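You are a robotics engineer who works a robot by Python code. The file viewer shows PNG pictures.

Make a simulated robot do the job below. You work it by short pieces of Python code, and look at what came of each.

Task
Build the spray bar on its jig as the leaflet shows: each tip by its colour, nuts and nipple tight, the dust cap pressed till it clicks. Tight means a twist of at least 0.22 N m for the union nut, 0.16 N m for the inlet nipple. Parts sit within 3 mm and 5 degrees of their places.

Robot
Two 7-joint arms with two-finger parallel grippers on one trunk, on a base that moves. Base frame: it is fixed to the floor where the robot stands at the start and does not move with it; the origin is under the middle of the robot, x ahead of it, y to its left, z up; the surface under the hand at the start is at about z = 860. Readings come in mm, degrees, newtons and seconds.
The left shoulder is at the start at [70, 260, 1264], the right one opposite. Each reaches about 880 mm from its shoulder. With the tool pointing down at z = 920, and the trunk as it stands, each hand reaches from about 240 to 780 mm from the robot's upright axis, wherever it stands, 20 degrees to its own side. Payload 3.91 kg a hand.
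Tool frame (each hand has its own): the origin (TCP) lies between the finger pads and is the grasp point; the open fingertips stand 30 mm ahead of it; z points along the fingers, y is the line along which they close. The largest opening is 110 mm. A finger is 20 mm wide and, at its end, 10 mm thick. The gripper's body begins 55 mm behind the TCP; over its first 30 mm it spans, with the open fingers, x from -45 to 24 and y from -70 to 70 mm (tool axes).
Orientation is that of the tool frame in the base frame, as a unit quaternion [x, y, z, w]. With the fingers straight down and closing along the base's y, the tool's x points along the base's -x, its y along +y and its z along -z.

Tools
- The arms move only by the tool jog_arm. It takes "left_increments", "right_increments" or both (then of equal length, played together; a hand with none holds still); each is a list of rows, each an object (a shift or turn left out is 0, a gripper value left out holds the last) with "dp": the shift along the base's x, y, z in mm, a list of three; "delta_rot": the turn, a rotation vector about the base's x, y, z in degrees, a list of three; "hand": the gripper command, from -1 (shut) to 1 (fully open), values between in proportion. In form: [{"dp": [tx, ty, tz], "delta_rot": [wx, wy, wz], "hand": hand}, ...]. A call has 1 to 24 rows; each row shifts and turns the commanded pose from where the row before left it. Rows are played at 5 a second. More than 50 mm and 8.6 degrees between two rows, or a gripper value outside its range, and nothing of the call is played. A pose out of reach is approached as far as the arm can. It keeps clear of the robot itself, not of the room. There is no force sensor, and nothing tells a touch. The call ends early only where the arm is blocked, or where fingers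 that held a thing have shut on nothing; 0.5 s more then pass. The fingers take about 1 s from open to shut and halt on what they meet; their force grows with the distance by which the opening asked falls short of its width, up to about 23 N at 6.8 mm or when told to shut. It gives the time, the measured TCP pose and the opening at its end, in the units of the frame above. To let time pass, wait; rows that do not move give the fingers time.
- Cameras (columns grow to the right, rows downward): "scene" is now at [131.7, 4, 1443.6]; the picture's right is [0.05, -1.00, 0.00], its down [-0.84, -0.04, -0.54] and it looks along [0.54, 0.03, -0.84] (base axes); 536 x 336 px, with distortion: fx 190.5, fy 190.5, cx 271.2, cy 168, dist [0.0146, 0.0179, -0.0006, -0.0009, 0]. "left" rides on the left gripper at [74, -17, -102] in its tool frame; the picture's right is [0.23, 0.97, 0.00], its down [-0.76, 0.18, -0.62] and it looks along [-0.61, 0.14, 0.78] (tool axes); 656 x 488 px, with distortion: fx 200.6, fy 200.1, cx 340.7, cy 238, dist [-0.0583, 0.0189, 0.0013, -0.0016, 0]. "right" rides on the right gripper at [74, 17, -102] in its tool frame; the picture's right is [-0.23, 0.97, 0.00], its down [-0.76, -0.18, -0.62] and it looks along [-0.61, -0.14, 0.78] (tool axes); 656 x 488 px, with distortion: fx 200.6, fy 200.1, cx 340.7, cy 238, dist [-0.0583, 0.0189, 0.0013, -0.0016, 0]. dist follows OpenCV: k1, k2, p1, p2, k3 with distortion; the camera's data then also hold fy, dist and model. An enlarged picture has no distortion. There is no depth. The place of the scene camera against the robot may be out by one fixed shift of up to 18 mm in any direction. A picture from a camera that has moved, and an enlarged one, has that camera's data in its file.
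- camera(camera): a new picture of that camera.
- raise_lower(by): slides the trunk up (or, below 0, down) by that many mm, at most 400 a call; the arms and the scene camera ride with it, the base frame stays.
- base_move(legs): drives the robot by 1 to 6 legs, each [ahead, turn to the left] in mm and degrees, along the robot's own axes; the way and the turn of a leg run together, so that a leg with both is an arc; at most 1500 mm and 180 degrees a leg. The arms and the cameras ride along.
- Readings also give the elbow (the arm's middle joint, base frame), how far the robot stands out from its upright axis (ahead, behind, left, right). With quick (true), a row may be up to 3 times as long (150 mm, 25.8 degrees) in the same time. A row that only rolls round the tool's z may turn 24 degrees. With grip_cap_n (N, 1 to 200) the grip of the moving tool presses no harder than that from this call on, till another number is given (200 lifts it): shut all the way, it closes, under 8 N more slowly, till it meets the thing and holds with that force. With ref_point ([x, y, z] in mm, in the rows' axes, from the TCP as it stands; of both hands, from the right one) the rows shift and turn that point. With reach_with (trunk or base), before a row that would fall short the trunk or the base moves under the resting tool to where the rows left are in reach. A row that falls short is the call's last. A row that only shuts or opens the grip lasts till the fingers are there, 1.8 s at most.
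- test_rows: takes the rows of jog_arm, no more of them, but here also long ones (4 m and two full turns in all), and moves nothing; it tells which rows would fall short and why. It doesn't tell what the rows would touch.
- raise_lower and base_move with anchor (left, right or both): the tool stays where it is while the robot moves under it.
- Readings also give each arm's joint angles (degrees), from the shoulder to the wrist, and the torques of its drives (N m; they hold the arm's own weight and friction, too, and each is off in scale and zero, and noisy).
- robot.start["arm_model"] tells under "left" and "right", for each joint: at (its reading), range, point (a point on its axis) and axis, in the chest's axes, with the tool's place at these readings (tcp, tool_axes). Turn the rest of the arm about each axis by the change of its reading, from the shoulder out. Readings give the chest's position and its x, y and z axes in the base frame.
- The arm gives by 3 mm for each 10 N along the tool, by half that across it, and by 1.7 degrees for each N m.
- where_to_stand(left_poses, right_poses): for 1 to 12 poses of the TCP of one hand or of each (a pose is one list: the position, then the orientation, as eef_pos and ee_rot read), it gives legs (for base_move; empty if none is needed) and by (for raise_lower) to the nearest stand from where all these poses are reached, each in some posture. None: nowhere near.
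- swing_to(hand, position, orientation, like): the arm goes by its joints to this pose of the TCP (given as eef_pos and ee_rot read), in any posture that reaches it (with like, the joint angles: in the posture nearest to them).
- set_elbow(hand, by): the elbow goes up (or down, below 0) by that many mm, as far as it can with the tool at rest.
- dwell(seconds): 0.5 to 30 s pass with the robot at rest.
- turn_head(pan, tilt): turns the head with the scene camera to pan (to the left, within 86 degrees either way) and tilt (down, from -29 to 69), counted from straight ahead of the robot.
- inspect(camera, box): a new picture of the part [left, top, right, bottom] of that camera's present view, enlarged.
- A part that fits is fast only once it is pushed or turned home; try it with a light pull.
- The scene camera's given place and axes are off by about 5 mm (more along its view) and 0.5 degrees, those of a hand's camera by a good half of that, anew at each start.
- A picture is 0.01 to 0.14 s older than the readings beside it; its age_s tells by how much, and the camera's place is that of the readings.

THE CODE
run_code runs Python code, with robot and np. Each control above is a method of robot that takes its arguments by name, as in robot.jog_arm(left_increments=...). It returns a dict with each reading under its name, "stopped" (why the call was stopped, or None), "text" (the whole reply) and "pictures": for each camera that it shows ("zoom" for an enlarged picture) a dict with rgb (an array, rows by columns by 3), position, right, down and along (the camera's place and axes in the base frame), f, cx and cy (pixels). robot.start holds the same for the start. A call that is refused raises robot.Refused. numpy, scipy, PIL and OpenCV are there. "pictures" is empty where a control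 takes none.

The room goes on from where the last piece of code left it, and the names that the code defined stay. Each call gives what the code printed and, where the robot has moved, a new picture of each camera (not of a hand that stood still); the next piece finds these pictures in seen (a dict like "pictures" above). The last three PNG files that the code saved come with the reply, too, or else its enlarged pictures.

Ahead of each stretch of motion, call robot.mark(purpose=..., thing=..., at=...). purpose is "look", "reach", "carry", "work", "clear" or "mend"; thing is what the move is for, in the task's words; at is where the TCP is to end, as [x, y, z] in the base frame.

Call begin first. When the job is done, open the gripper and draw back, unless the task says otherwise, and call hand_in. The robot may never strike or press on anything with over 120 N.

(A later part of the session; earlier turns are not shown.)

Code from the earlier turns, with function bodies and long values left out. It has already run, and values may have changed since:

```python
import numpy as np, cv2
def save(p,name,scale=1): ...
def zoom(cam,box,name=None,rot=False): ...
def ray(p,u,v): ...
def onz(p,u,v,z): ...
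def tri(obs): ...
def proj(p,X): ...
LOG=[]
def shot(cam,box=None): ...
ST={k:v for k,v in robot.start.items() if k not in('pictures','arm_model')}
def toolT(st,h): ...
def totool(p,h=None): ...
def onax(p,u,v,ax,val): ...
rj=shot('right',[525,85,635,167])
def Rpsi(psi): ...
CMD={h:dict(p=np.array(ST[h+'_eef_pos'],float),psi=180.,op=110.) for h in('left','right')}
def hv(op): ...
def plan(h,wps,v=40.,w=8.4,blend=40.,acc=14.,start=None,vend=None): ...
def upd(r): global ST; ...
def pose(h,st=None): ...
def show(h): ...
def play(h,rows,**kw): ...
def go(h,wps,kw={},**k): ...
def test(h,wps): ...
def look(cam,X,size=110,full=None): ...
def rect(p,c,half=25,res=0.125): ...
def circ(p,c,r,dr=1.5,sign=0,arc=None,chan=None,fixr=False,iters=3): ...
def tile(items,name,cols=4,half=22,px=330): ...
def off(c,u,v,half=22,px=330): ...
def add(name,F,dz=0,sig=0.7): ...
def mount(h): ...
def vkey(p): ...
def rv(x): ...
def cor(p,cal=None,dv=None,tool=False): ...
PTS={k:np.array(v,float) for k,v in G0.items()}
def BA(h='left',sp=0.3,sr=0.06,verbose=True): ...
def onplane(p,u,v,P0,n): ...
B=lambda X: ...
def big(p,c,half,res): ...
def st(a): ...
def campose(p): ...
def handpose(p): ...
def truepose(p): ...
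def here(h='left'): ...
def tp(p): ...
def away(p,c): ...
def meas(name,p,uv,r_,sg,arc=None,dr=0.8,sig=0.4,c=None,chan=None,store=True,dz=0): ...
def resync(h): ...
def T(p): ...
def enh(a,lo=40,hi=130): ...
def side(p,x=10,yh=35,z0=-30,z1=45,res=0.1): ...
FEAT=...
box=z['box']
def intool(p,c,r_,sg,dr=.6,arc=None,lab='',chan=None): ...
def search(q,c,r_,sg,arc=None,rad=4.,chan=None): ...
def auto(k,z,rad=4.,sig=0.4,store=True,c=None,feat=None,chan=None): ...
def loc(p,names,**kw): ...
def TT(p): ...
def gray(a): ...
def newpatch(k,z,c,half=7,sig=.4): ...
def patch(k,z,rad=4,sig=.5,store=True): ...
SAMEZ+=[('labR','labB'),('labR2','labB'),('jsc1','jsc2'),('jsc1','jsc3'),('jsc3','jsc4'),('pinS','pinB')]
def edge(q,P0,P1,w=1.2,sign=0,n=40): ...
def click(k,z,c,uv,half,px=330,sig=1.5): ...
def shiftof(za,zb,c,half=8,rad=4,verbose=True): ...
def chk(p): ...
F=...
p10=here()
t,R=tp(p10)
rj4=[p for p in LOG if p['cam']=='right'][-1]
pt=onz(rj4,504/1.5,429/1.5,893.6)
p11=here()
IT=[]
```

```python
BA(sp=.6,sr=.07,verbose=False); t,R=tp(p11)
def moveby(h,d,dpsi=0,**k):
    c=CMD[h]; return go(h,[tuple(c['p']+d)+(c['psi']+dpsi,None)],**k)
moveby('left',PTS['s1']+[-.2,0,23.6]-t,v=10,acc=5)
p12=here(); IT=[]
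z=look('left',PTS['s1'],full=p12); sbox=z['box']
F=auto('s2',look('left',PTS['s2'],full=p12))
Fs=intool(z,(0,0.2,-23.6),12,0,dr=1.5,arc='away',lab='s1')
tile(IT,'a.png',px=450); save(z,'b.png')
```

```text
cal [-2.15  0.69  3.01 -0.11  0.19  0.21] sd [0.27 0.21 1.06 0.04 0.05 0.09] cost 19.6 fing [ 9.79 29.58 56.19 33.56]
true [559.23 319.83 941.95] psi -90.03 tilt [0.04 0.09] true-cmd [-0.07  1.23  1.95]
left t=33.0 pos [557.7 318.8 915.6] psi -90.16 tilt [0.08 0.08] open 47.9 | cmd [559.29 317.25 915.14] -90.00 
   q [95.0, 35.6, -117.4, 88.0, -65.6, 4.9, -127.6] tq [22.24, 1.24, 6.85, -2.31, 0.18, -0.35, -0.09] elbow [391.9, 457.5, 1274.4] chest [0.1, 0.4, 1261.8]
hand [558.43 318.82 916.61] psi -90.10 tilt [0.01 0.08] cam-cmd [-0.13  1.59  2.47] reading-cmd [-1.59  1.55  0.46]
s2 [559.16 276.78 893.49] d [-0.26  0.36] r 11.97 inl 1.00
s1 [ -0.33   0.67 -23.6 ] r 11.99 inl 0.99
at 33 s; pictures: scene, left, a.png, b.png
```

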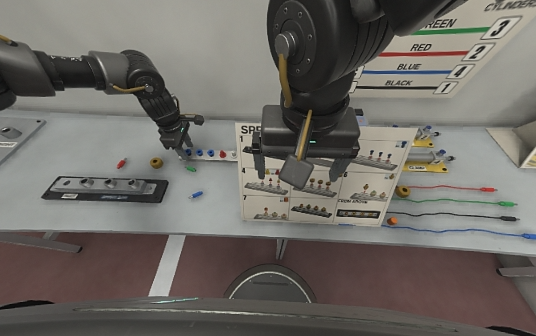

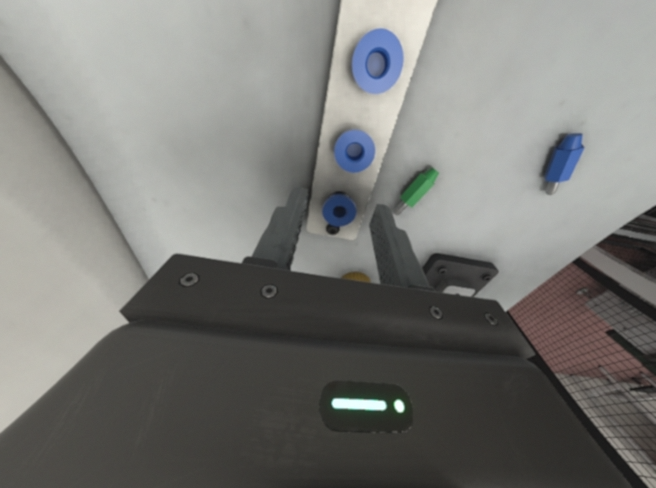

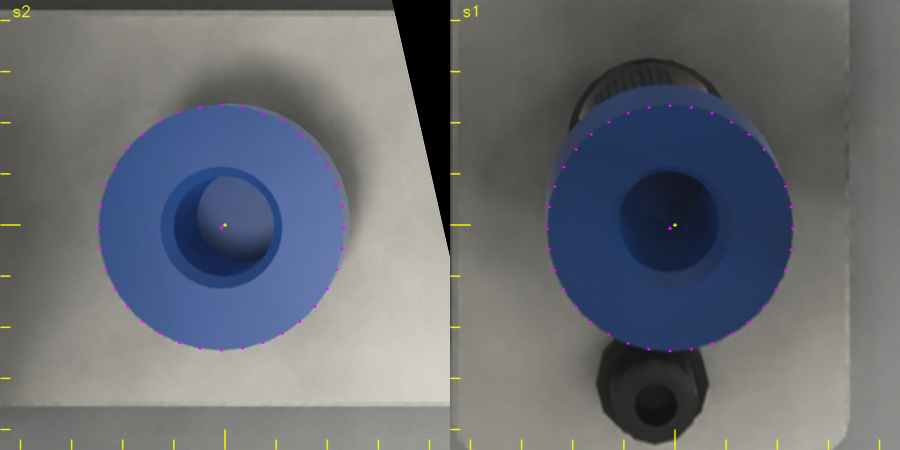

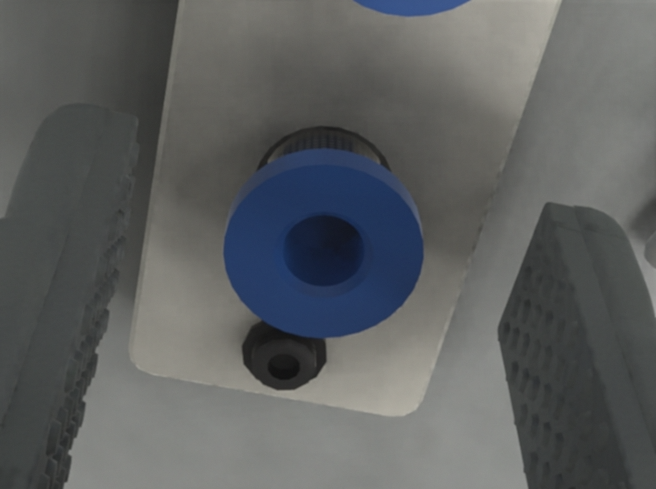

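```python
r=play('left',[{'hand':-1},{'hand':-1}],grip_cap_n=12); show('left')
IT=[]; Fs=intool(shot('left',sbox),(0,0.2,-23.6),12,0,dr=1.,arc='away',lab='closed')
robot.mark(purpose='carry',thing='strainer',at=[409.4,576.3,953])
r=go('left',[(None,None,950,None,None)],v=14,acc=4)
z=shot('left',sbox); Fs=intool(z,(0,0.2,-23.6),12,0,dr=1.,arc='away',lab='lifted')
tile(IT,'a.png',px=450); save(z,'b.png'); zs=look('right',(559,318,915)); save(zs,'c.png',1.5)
```

```text
left t=34.7 pos [558.6 317.1 916.3] psi -90.16 tilt [-0.08  0.08] open 23.0 | cmd [559.29 317.25 915.14] -90.00 
   q [95.0, 35.5, -117.4, 87.8, -65.7, 5.0, -127.7] tq [21.94, 0.24, 6.63, -2.29, 0.18, -0.27, -0.06] elbow [396.6, 457.0, 1279.3] chest [0.0, 0.3, 1261.8]
closed [ -0.68   0.15 -23.6 ] r 11.89 inl 0.92
left t=36.4 pos [558.5 317.3 949.9] psi -90.16 tilt [-0.08  0.08] open 23.0 | cmd [559.29 317.25 950.  ] -90.00 
   q [98.8, 36.0, -117.2, 89.8, -68.1, 7.2, -126.5] tq [21.83, -0.1, 6.69, -2.68, 0.25, -0.33, -0.08] elbow [391.3, 458.8, 1300.5] chest [-0.1, 0.4, 1264.6]
lifted [ -0.56   0.14 -23.6 ] r 11.96 inl 0.78
at 36 s; pictures: scene, left, a.png, b.png, c.png
```

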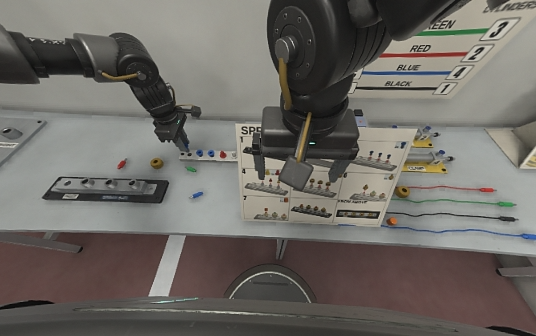

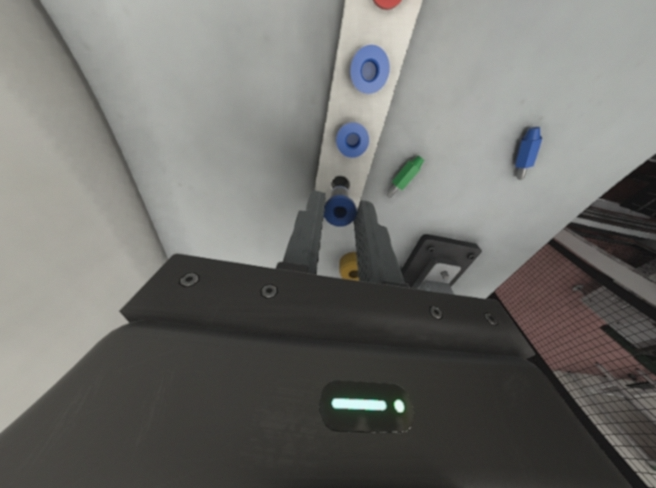

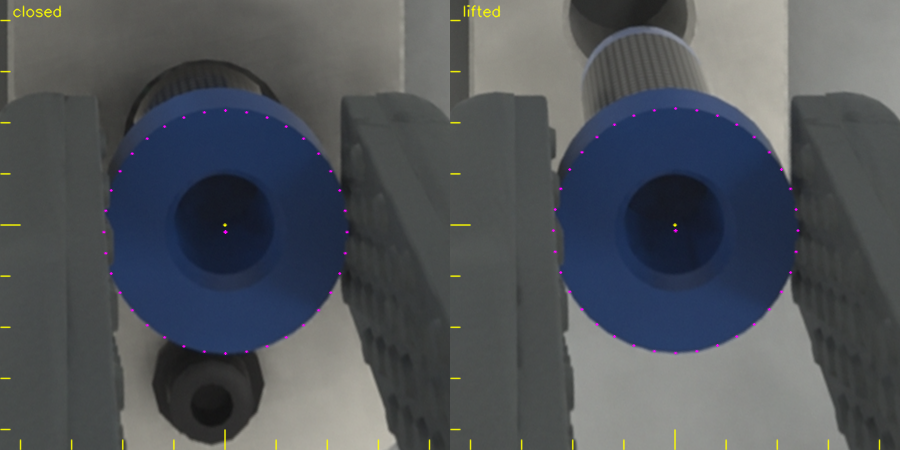

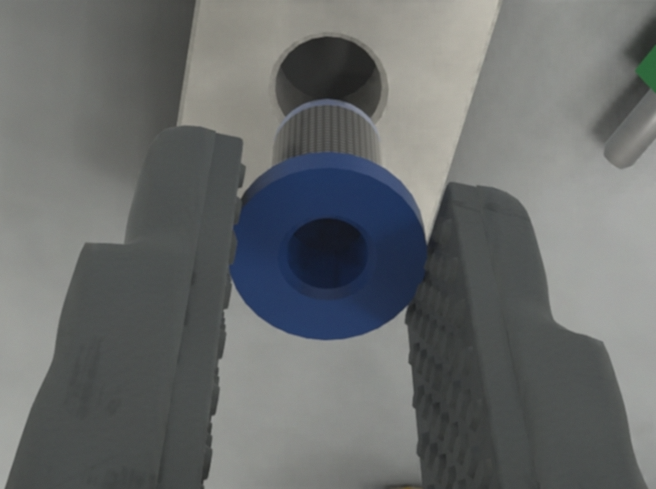

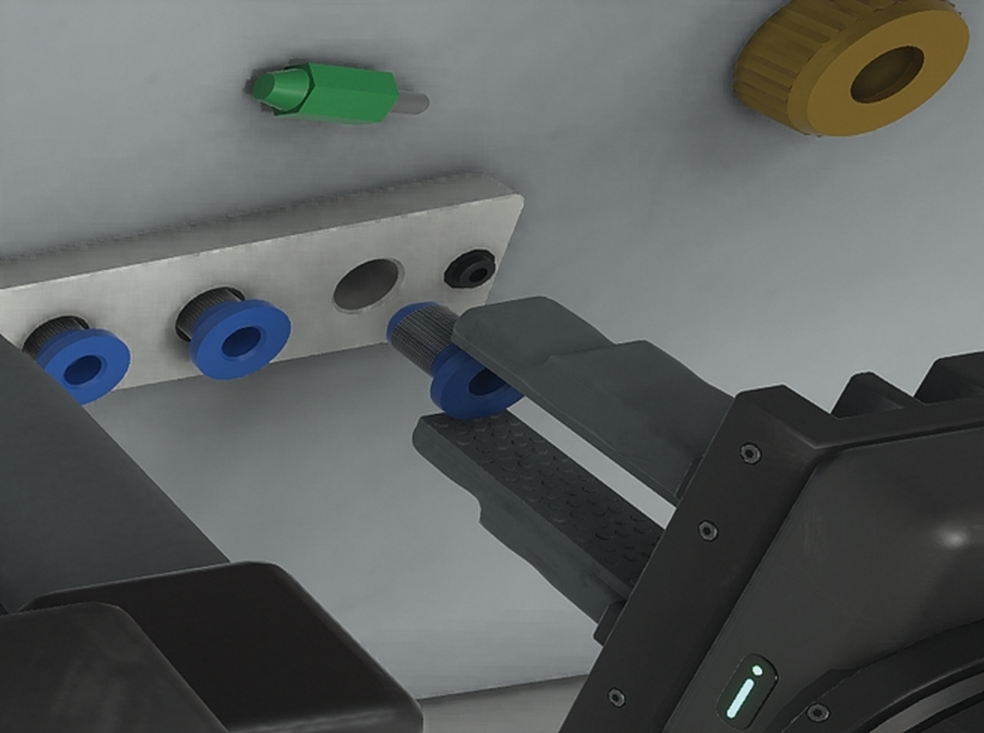

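```python
r=go('left',[(545,345,1003,None,None),(409.3,574.5,1003,None,None),(409.3,574.5,983,None,None)],blend=25)
p13=here(); IT=[]
L=loc(p13,['JR','JY'],rad=3)
z=shot('left',sbox); Fs=intool(z,(-.5,0.15,-23.6),12,0,dr=.6,arc='away',lab='held')
IT.append(('JG',cor(z),PTS['JG'],[]))
for k in('labR','labB'): patch(k,look('left',PTS[k],full=p13))
tile(IT,'a.png',3)
```

```text
left t=39.1 pos [411.7 576.6 984. ] psi -90.16 tilt [-0.08  0.08] open 23.0 | cmd [409.3 574.5 983. ] -90.00 
   q [113.5, 75.8, -123.5, 98.3, -78.7, 4.1, -158.9] tq [11.23, -5.52, 7.5, -1.82, 0.19, -0.36, -0.06] elbow [183.4, 620.2, 1293.6] chest [0.3, 0.3, 1264.9]
hand [412.02 576.47 984.7 ] psi -90.10 tilt [-0.07  0.07] cam-cmd [3.04 1.83 2.41] reading-cmd [2.4 2.1 1. ]
JR [410.35 507.78 923.6 ] d [0.95 1.38] r 9.20 inl 1.00
numpy/_core/fromnumeric.py:3860: RuntimeWarning: Mean of empty slice.
  return _methods._mean(a, axis=axis, dtype=dtype,
numpy/_core/_methods.py:144: RuntimeWarning: invalid value encountered in scalar divide
  ret = ret.dtype.type(ret / rcount)
Traceback (most recent call last):
  File "code41", line 4, in <module>
    L=loc(p13,['JR','JY'],rad=3)
  File "code30", line 19, in loc
    return {k:auto(k,look(p['cam'],PTS[k],full=p),**kw) for k in names}
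              ~~~~^^^^^^^^^^^^^^^^^^^^^^^^^^^^^^^^^^^^^
  File "code30", line 15, in auto
    c1=search(q,c0,r_,sg,arc,rad,chan); F=circ(q,c1,r_,.45,sg,arc=arc,chan=chan); F['p']=z
                                          ~~~~^^^^^^^^^^^^^^^^^^^^^^^^^^^^^^^^^^
  File "code15", line 35, in circ
    q=P[rng.choice(len(P),3,replace=False)]
        ~~~~~~~~~~^^^^^^^^^^^^^^^^^^^^^^^^
ValueError: a must be a positive integer unless no samples are taken
at 39 s; pictures: scene, left, 173_zoom.png, 174_zoom.png
```

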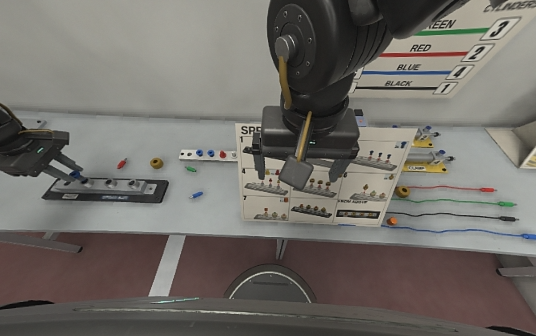

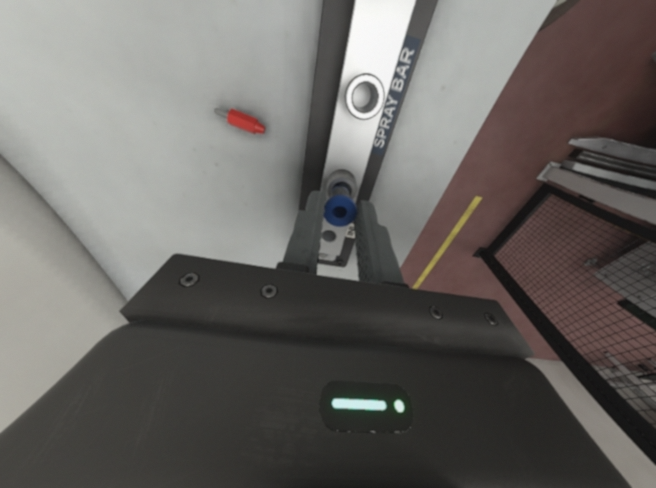

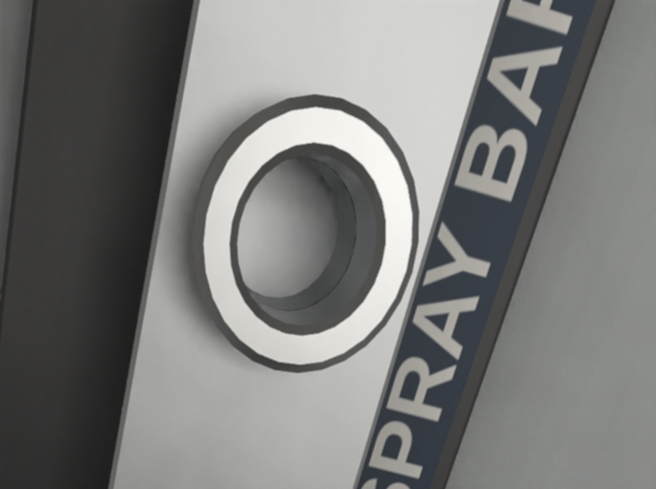

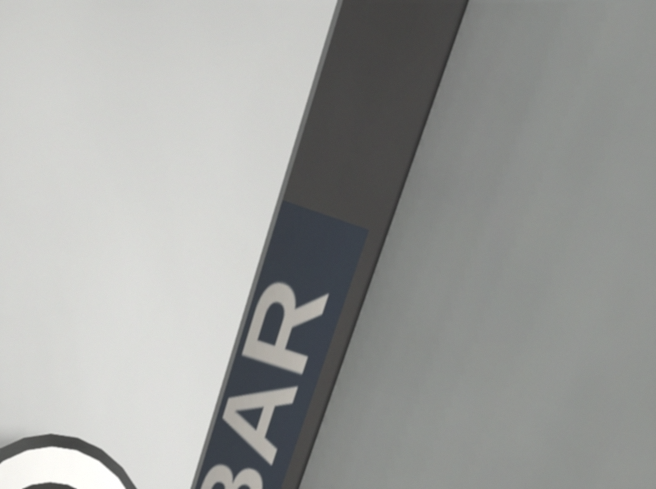

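```python
z=shot('left',sbox); Fs=intool(z,(-.5,0.15,-23.6),12,0,dr=.6,arc='away',lab='held')
zg=look('left',PTS['JG'],full=p13)
auto('JG',zg,rad=2.5,feat=(9.25,1,(-85,100)),sig=.7)
PTS['JP']=np.array([409.4,641.3,905.6]); FEAT['JP']=(9.25,0,None)
zp=look('left',PTS['JP'],full=p13); auto('JP',zp,rad=2.5,feat=(9.25,1,(-85,80)),sig=1.)
for k in('labR','labB','labR2'): patch(k,look('left',PTS[k],full=p13))
Fb=intool(z,(-.5,0.15,-53.6),7.1,0,dr=.8,arc=(10,75),lab='bottom')
tile(IT,'a.png',3)
SAMEZ+=[('JR','JG'),('JR','JY')]
BA(sp=.6,sr=.07,verbose=False); t,R=tp(p13); print([PTS[k] for k in('JR','JG','JP')])
```

```text
held [ -0.62   0.13 -23.6 ] r 11.93 inl 0.78
JG [410.37 577.76 923.6 ] d [0.97 1.46] r 9.23 inl 0.90
JP [410.12 642.21 905.6 ] d [0.72 0.91] r 8.66 inl 0.95
labR [380.28 475.   873.82] d [0.75 0.98] ncc 0.730
labB [380.43 493.03 873.82] d [0.85 1.03] ncc 0.702
labR2 [379.65 519.06 873.82] d [0.93 1.03] ncc 0.956
bottom [ -1.11   0.05 -53.6 ] r 7.66 inl 0.89
cal [-2.07  0.76  2.92 -0.12  0.19  0.27] sd [0.26 0.2  1.05 0.04 0.05 0.08] cost 21.3 fing [ 9.8  29.59 56.23 33.58]
true [411.49 575.78 984.78] psi -90.10 tilt [-0.09  0.06] true-cmd [2.19 1.28 1.78]
[array([409.7 , 507.02, 923.6 ]), array([409.8 , 577.07, 923.6 ]), array([409.62, 641.55, 905.6 ])]
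at 39 s; pictures: a.png
```

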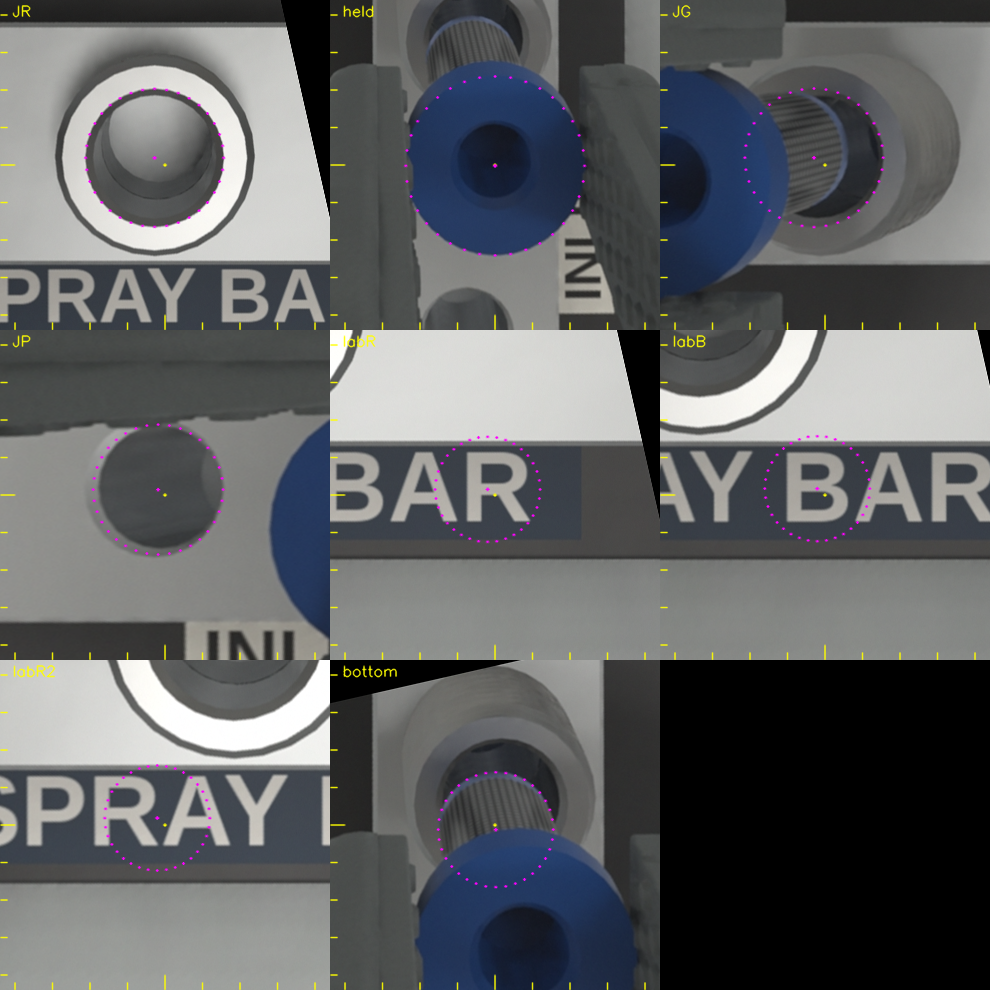

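```python
def fixpose(p,Fs_):
    """true hand pose from landmark offsets (xy) in this view"""
    t,R=handpose(p); d=np.mean([F['c'][:2]-PTS[k][:2] for k,F in Fs_.items()],0); t=t.copy(); t[:2]-=d; return t,R
def held(t,R,c): return t+R@(np.array(c)*[1,-1,-1])
e=PTS['JG']-held(t,R,(-.6,.13,-53.6)); print(e)
moveby('left',[e[0],e[1],e[2]+2],v=6,acc=3)
p=here(); IT=[]; L=loc(p,['JR'],rad=3); t,R=fixpose(p,L); e=PTS['JG']-held(t,R,(-.6,.13,-53.6)); print('err',e)
save(shot('left',sbox),'a.png')
```

```text
[-1.74  0.64 -7.58]
left t=40.1 pos [408.2 576.5 978. ] psi -90.16 tilt [-0.08 -0.08] open 23.0 | cmd [407.56 575.14 977.42] -90.00 
   q [112.7, 76.1, -123.7, 98.4, -77.9, 3.6, -159.0] tq [11.18, -5.17, 7.16, -2.45, 0.2, -0.22, -0.13] elbow [184.1, 617.3, 1292.3] chest [0.4, 0.4, 1264.9]
hand [408.97 576.17 978.75] psi -90.13 tilt [-0.07 -0.01] cam-cmd [2.17 0.69 2.07] reading-cmd [0.64 1.36 0.58]
JR [409.27 506.95 923.6 ] d [-0.43 -0.07] r 9.20 inl 1.00
err [ 0.33  0.25 -1.55]
at 40 s; pictures: scene, left, a.png
```

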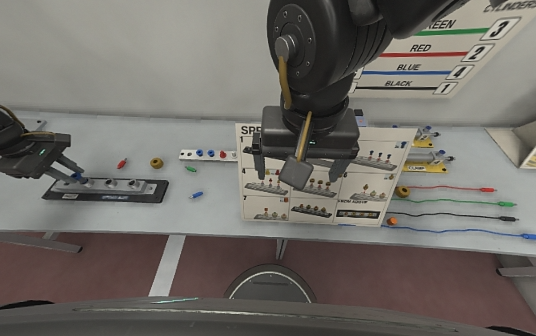

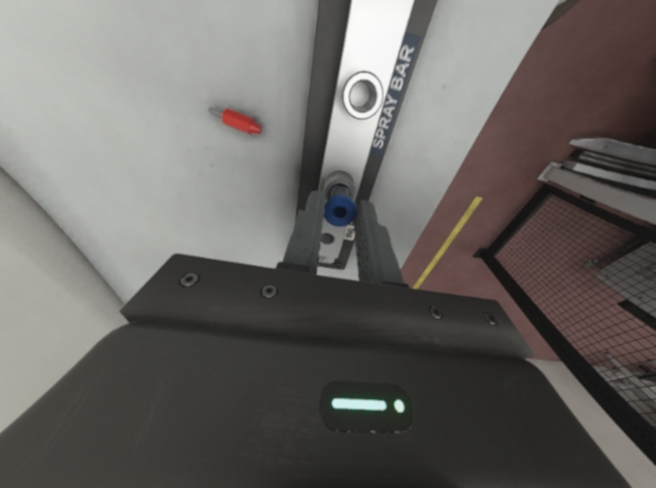

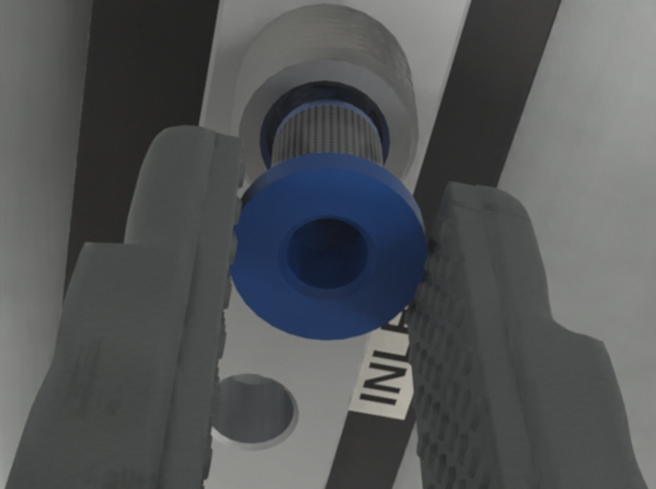

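```python
r=play('left',[{'dp':[.3,.25,-1.5]},{'dp':[0,0,-3]},{'dp':[0,0,-5]},{'dp':[0,0,-6]},{'dp':[0,0,-5]},{'dp':[0,0,-3.3]},{'dp':[0,0,-1.5]}]); show('left')
p=here(); IT=[]; L=loc(p,['JR'],rad=3); t,R=fixpose(p,L)
z=shot('left',sbox); Fs=intool(z,(-.5,0.15,-23.6),12,0,dr=.8,arc='away',lab='held'); print(held(t,R,Fs['c']))
save(z,'a.png'); save(look('right',PTS['JG']+[0,-20,0]),'b.png')
```

```text
left t=41.8 pos [408.  576.2 953.4] psi -90.16 tilt [ 0.16 -0.16] open 23.0 | cmd [407.86 575.39 952.12] -90.00 
   q [108.9, 76.0, -124.3, 97.8, -73.5, 2.3, -159.3] tq [10.05, -3.85, 6.02, -2.1, -0.47, -0.11, -0.12] elbow [185.8, 619.9, 1286.1] chest [0.6, 0.3, 1264.9]
hand [408.38 576.25 953.87] psi -90.11 tilt [ 0.16 -0.09] cam-cmd [0.9  0.91 2.22] reading-cmd [0.14 0.81 1.28]
JR [409.5  506.64 923.6 ] d [-0.2  -0.38] r 9.20 inl 1.00
held [ -0.69   0.14 -23.6 ] r 11.90 inl 0.88
[408.79 577.28 930.27]
at 42 s; pictures: scene, left, a.png, b.png
```

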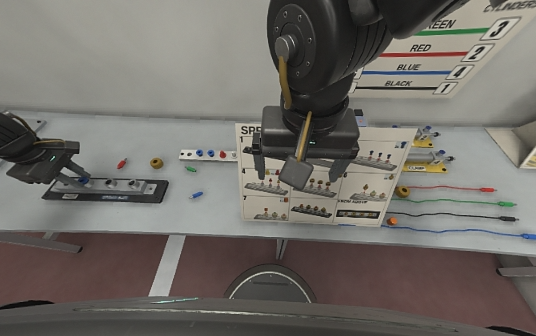

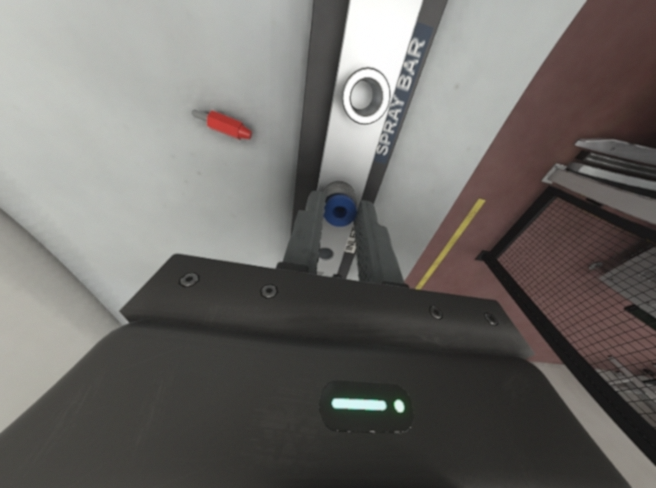

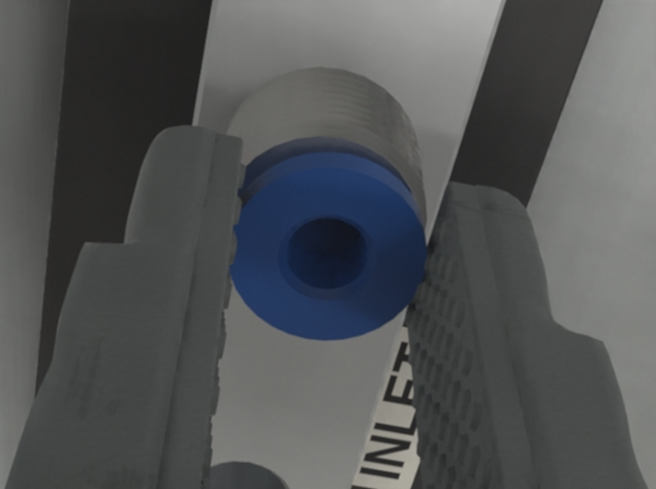

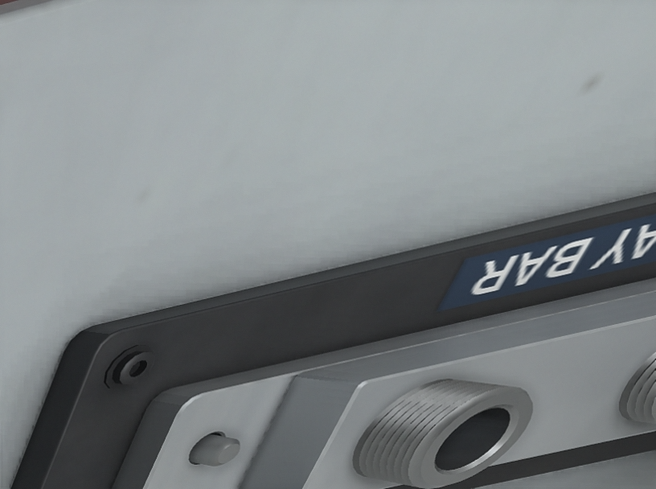

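```python
robot.mark(purpose='clear',thing='strainer',at=[409,576,985])
r=play('left',[{'hand':hv(42)}]); show('left')
p=here(); IT=[]; L=loc(p,['JR'],rad=3); t,R=fixpose(p,L)
def seat(p,z,base,h,r_true,d,lab='seat',arc='away',sg=0,chan=None):
    """measure a circle expected h above landmark base; d = landmark offset in this view"""
    c=PTS[base]+[d[0],d[1],h]; F=auto(lab,z,c=c,feat=(r_true,sg,arc),store=False,rad=3,chan=chan); o=cor(z)['position']
    s=r_true/F['r']; X=o+(F['c']-o)*s
    u=(c-o)[:2]; s2=(u@u)/((F['c']-o)[:2]@u)
    print('  by size: offset',X-c,' on axis: height %.2f'%(o[2]+(c[2]-o[2])*s2-PTS[base][2])); return F
z=shot('left',sbox); seat(p,z,'JG',3,11.95,L['JR']['c']-PTS['JR']); save(z,'a.png')
```

```text
left t=42.6 pos [407.  577.6 953.2] psi -90.16 tilt [ 0.16 -0.16] open 42.1 | cmd [407.86 575.39 952.12] -90.00 
   q [108.9, 76.1, -124.3, 97.9, -73.5, 2.3, -159.3] tq [11.33, -4.69, 7.32, -2.21, 0.12, -0.21, -0.1] elbow [184.8, 620.0, 1282.6] chest [0.4, 0.4, 1264.9]
hand [406.7  576.84 953.53] psi -90.14 tilt [ 0.12 -0.12] cam-cmd [-1.47  0.69  1.74] reading-cmd [-0.86  2.21  1.08]
JR [409.06 506.83 923.6 ] d [-0.64 -0.19] r 9.22 inl 1.00
seat [408.59 577.19 926.6 ] d [-0.57  0.31] r 12.06 inl 0.98
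  by size: offset [-0.45 -0.33  1.11]  on axis: height 3.70
at 43 s; pictures: scene, left, a.png
```

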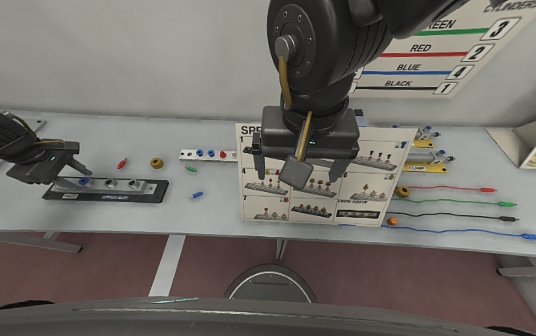

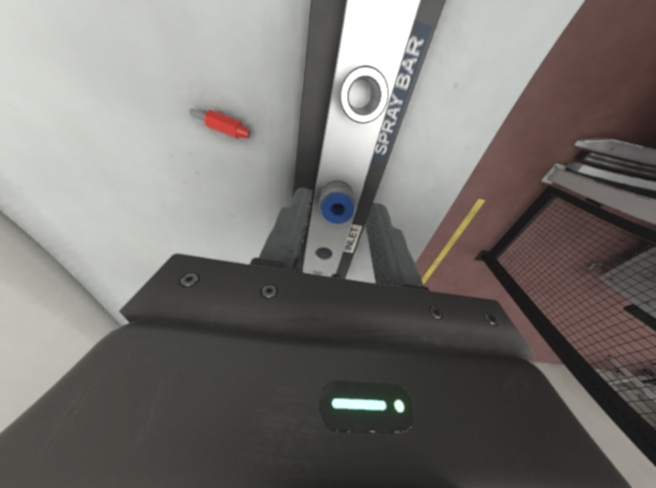

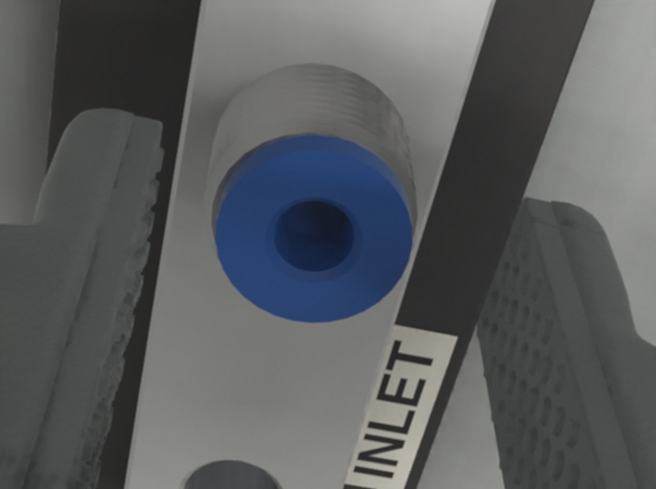

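```python
robot.mark(purpose='reach',thing='strainer',at=[559.4,276.5,917.5])
r=go('left',[(None,None,990,None,None),(559.7,275.2,975,None,None),(559.7,275.2,915.7,None,None)],blend=30,acc=10)
p=here(); IT=[]
L=loc(p,['s3']); z=shot('left',sbox); auto('s2',z)
def toolfind(z,c,r_,sg,arc='away',lab='',rad=3.,chan=None):
    q=TT(z); c=np.array(c,float); a=(away(q,c),90) if arc=='away' else arc
    return intool(z,search(q,c,r_,sg,a,rad,chan),r_,sg,dr=.5,arc=a,lab=lab,chan=chan)
Fs=toolfind(z,(0,.15,-24),11.97,0,lab='s2'); tile(IT,'a.png')
```

```text
left t=45.8 pos [560. 276. 917.] psi -90.16 tilt [ 0.08 -0.08] open 42.1 | cmd [559.7 275.2 915.7] -90.00 
   q [95.1, 30.7, -117.9, 88.6, -64.8, 5.0, -122.1] tq [22.58, 0.99, 6.76, -2.44, 0.22, -0.36, -0.11] elbow [410.3, 430.8, 1281.1] chest [0.3, -0.1, 1264.4]
hand [560.42 275.86 917.25] psi -90.06 tilt [ 0.04 -0.  ] cam-cmd [1.14 0.52 1.8 ] reading-cmd [0.3 0.8 1.3]
s3 [559.26 234.23 893.6 ] d [-0.03 -0.35] r 12.04 inl 1.00
s2 [559.29 276.42 893.58] d [-0.05 -0.15] r 12.01 inl 1.00
s2 [ -0.75  -1.2  -24.  ] r 12.04 inl 1.00
at 46 s; pictures: scene, left, a.png
```

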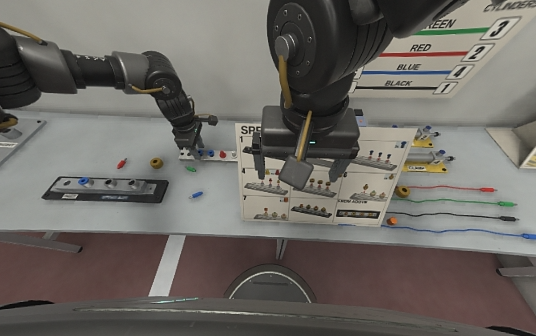

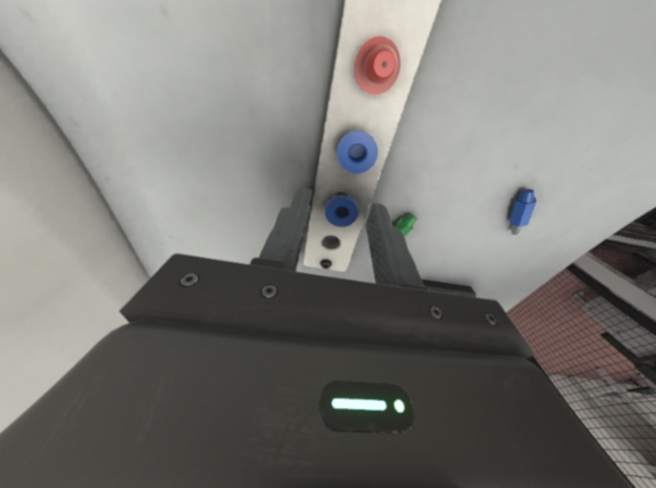

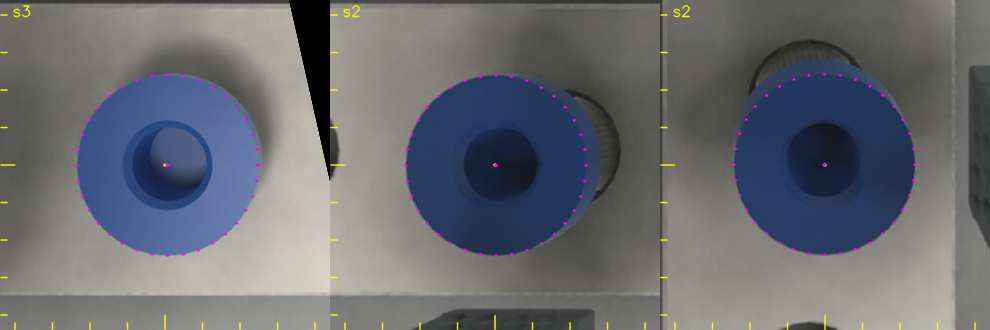

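```python
ZT={'red':[look('left',(559.3,192.6,890),full=p)]}
def grip(h,d=(0,0,0),cap=12,dpsi=0):
    rows=[{'hand':-1},{'hand':-1}]
    if np.linalg.norm(d)>.5 or abs(dpsi)>.5: rows[0]={'hand':-1,'dp':[float(x) for x in d],'delta_rot':[0,0,float(dpsi)]}
    r=play(h,rows,grip_cap_n=cap); print('gripped',ST[h+'_opening'],ST[h+'_joint torques'])
def bysize(z,F,r_true):
    o=TT(z)['position']; return o+(F['c']-o)*r_true/F['r']
grip('left',(-1.3,.4,.5))
IT=[]; z=shot('left',sbox); Fs=toolfind(z,(0,.15,-24),11.95,0,lab='closed',arc=(193,60))
assert 21<ST['left_opening']<25
robot.mark(purpose='carry',thing='strainer',at=[409.7,507,953.5])
r=go('left',[(None,None,975,None,None),(520,330,1003,None,None),(408.3,505.2,1003,None,None),(408.3,505.2,981,None,None)],blend=22,acc=10)
p=here(); L=loc(p,['JY'],rad=3)
z=shot('left',sbox); Fs=toolfind(z,(0,.15,-24),11.95,0,lab='held',arc=(193,60)); Fb=toolfind(z,(0,.15,-54),7.6,0,arc=(10,75),lab='bottom')
Ft=auto('JR',look('left',PTS['JR'],full=p),rad=2.5,feat=(9.25,1,(-85,100)),sig=.7)
t,R=handpose(p); print('err',Ft['c']-held(t,R,Fb['c']),Ft['c']-held(t,R,Fs['c']))
tile(IT,'a.png',3)
```

```text
gripped 26.8 [22.91, 0.51, 6.8, -2.68, 0.11, -0.19, -0.11]
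closed [ -0.1    0.24 -24.  ] r 11.95 inl 1.00
Traceback (most recent call last):
  File "code47", line 11, in <module>
    assert 21<ST['left_opening']<25
           ^^^^^^^^^^^^^^^^^^^^^^^^
AssertionError
at 47 s; pictures: scene, left, 204_zoom.png, 206_zoom.png
```

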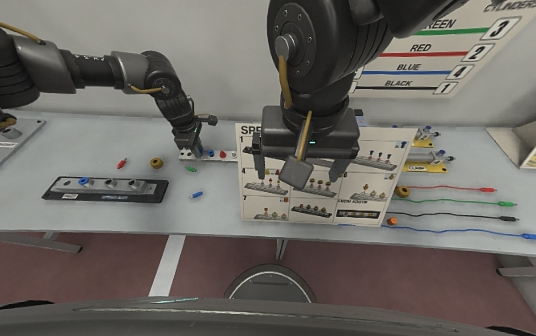

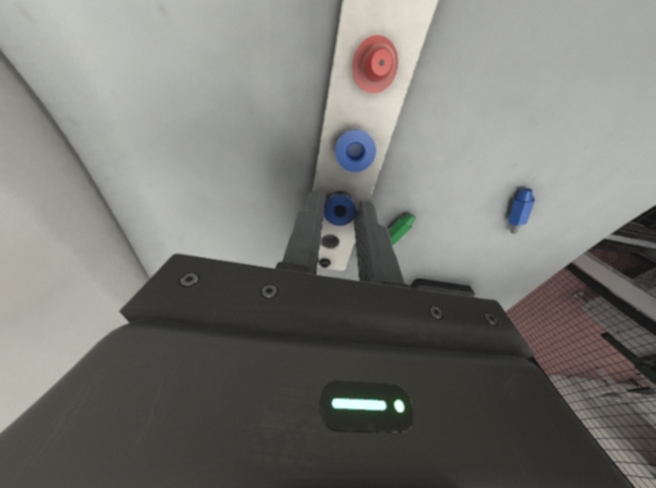

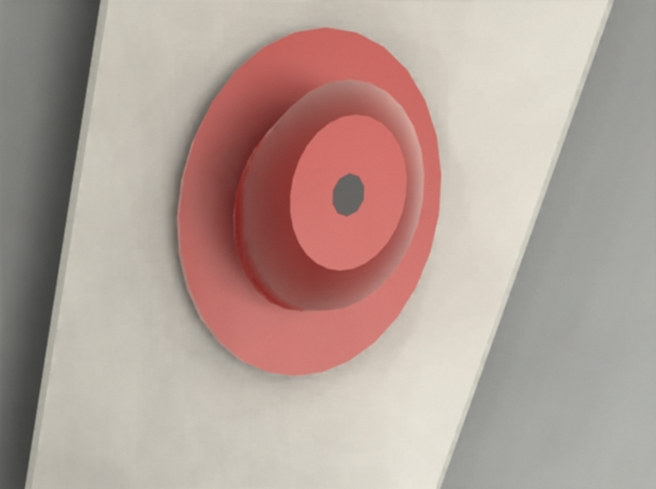

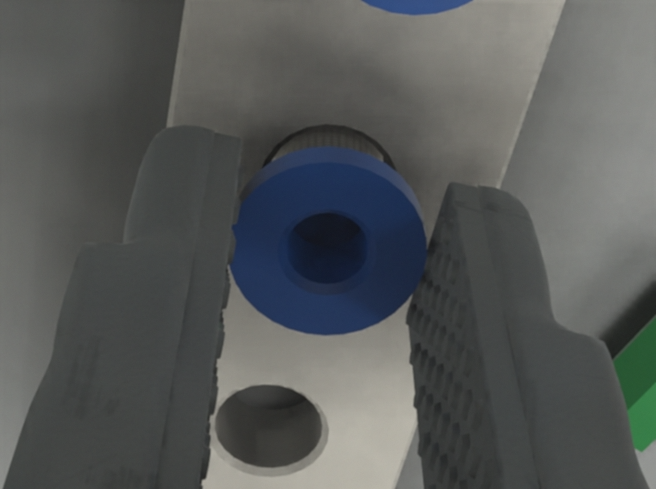

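```python
def grip(h,d=(0,0,0),cap=12,dpsi=0):
    rows=[{'hand':-1},{'hand':-1}]
    if np.linalg.norm(d)>.5 or abs(dpsi)>.5: rows=[{'dp':[float(x) for x in d],'delta_rot':[0,0,float(dpsi)]}]+rows
    r=play(h,rows,grip_cap_n=cap); print('gripped',ST[h+'_opening'],ST[h+'_joint torques'])
robot.mark(purpose='carry',thing='strainer',at=[409.7,507,953.5])
r=go('left',[(None,None,975,None,None),(520,330,1003,None,None),(408.3,505.2,1003,None,None),(408.3,505.2,981,None,None)],blend=22,acc=8)
def strainer_err(k,others):
    global IT,p,Ft,Fs,Fb
    IT=[]; p=here(); L=loc(p,others,rad=3)
    z=shot('left',sbox); Fs=toolfind(z,(0,.15,-24),11.95,0,lab='held',arc=(193,60)); Fb=toolfind(z,(0,.15,-54),7.6,0,arc=(10,75),lab='bottom')
    Ft=auto(k,look('left',PTS[k],full=p),rad=2.5,feat=(9.25,1,(-85,100)),sig=.7)
    t,R=handpose(p); e1=Ft['c']-held(t,R,Fb['c']);e2=Ft['c']-held(t,R,Fs['c']); print('err',e1,e2)
    tile(IT,'a.png',3); return e1,e2
e1,e2=strainer_err('JR',['JY'])
```

```text
left t=50.2 pos [407.9 506.4 982.1] psi -90.16 tilt [ 0.08 -0.08] open 23.3 | cmd [408.3 505.2 981. ] -90.00 
   q [111.2, 72.6, -121.3, 110.8, -77.5, 2.0, -143.3] tq [12.27, -3.98, 7.36, -1.91, 0.25, -0.27, -0.08] elbow [203.2, 613.7, 1299.6] chest [-0.0, 0.5, 1264.5]
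hand [408.36 506.86 983.14] psi -90.10 tilt [ 0.03 -0.01] cam-cmd [0.52 2.13 3.19] reading-cmd [-0.4  1.2  1.1]
JY [409.6  437.36 923.6 ] d [0.2  0.96] r 9.23 inl 1.00
held [ -0.03   0.08 -24.  ] r 12.07 inl 0.77
bottom [ -0.75  -0.02 -54.  ] r 7.66 inl 0.93
JR [409.75 507.53 923.6 ] d [0.05 0.51] r 9.24 inl 0.98
err [ 1.37 -0.08 -5.54] [  1.29   0.64 -35.54]
at 50 s; pictures: scene, left, a.png
```

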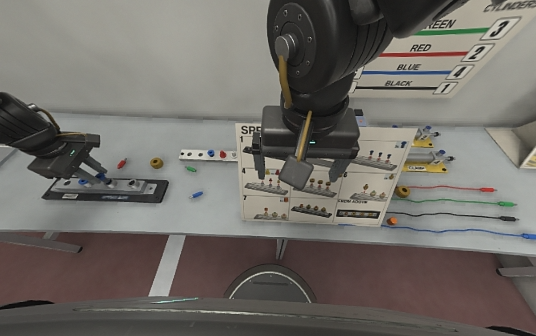

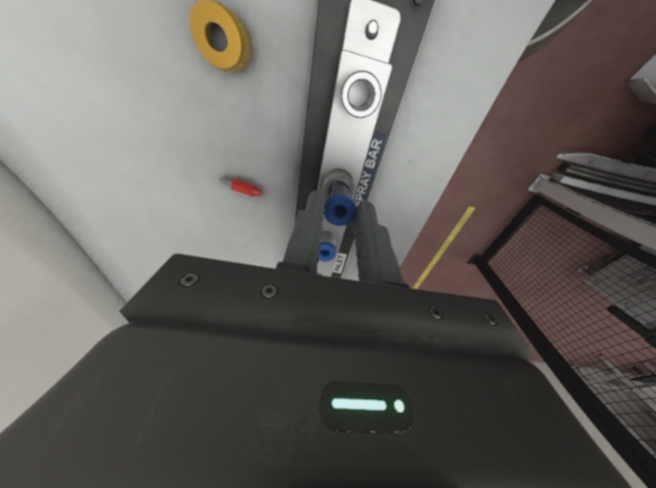

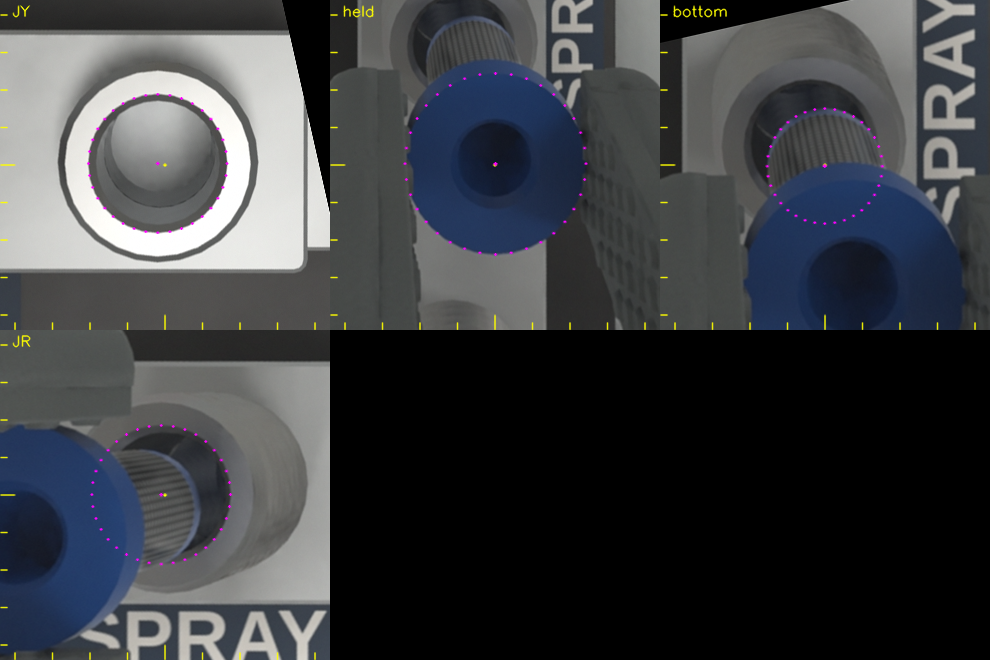

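```python
def strainer_in(k,others,e1,e2):
    global z
    e=(e1+2*e2)/3
    r=play('left',[{'dp':[e[0]*.7,e[1]*.7,(e1[2]+1.8)*.5]},{'dp':[e[0]*.3,e[1]*.3,(e1[2]+1.8)*.5]}])
    e1,e2=strainer_err(k,others); e=(e1+2*e2)/3
    assert np.linalg.norm(e[:2])<1.0
    D=handpose(p)[0][2]-953.8; w=np.array([1.5,3,5,6,5,3.3,1.5]); w*=D/w.sum()
    rows=[{'dp':[0,0,-float(a)]} for a in w]; rows[0]['dp'][:2]=[float(e[0]),float(e[1])]
    r=play('left',rows); show('left')
    z=shot('left',sbox); F=toolfind(z,(0,.15,-24),11.95,0,lab='in',arc=(193,60))
    assert np.linalg.norm(F['c']-Fs['c'])<1.0
    robot.mark(purpose='clear',thing='strainer',at=[409.5,float(PTS[k][1]),985])
    r=play('left',[{'hand':hv(42)}]); show('left')
    q=here(); L=loc(q,others,rad=3); z=shot('left',sbox); seat(q,z,k,4,11.97,L[others[0]]['c']-PTS[others[0]]); save(z,'b.png')
BA(sp=.6,sr=.07,verbose=False); print([PTS[k] for k in('JY','JR','JG','JP')])
strainer_in('JR',['JY'],e1,e2)
```

```text
cal [-2.09  0.71  2.92 -0.12  0.19  0.24] sd [0.25 0.19 1.04 0.04 0.05 0.07] cost 21.9 fing [ 9.8  29.59 56.23 33.58]
[array([409.59, 437.34, 925.01]), array([409.69, 506.89, 925.01]), array([409.76, 576.32, 925.01]), array([409.4 , 641.44, 905.6 ])]
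hand [409.6  506.98 978.59] psi -90.05 tilt [ 0.07 -0.09] cam-cmd [-0.73  1.16  1.83] reading-cmd [0.68 1.6  0.84]
JY [410.21 436.51 925.01] d [ 0.62 -0.83] r 9.09 inl 1.00
held [ -0.08   0.1  -24.  ] r 12.02 inl 0.77
bottom [ -0.76   0.   -54.  ] r 7.67 inl 0.99
JR [410.26 505.57 925.01] d [ 0.56 -1.31] r 9.10 inl 1.00
err [ 0.59 -2.08  0.42] [  0.53  -1.45 -29.58]
Traceback (most recent call last):
  File "code49", line 17, in <module>
    strainer_in('JR',['JY'],e1,e2)
    ~~~~~~~~~~~^^^^^^^^^^^^^^^^^^^
  File "code49", line 7, in strainer_in
    assert np.linalg.norm(e[:2])<1.0
           ^^^^^^^^^^^^^^^^^^^^^^^^^
AssertionError
at 51 s; pictures: scene, left, a.png
```

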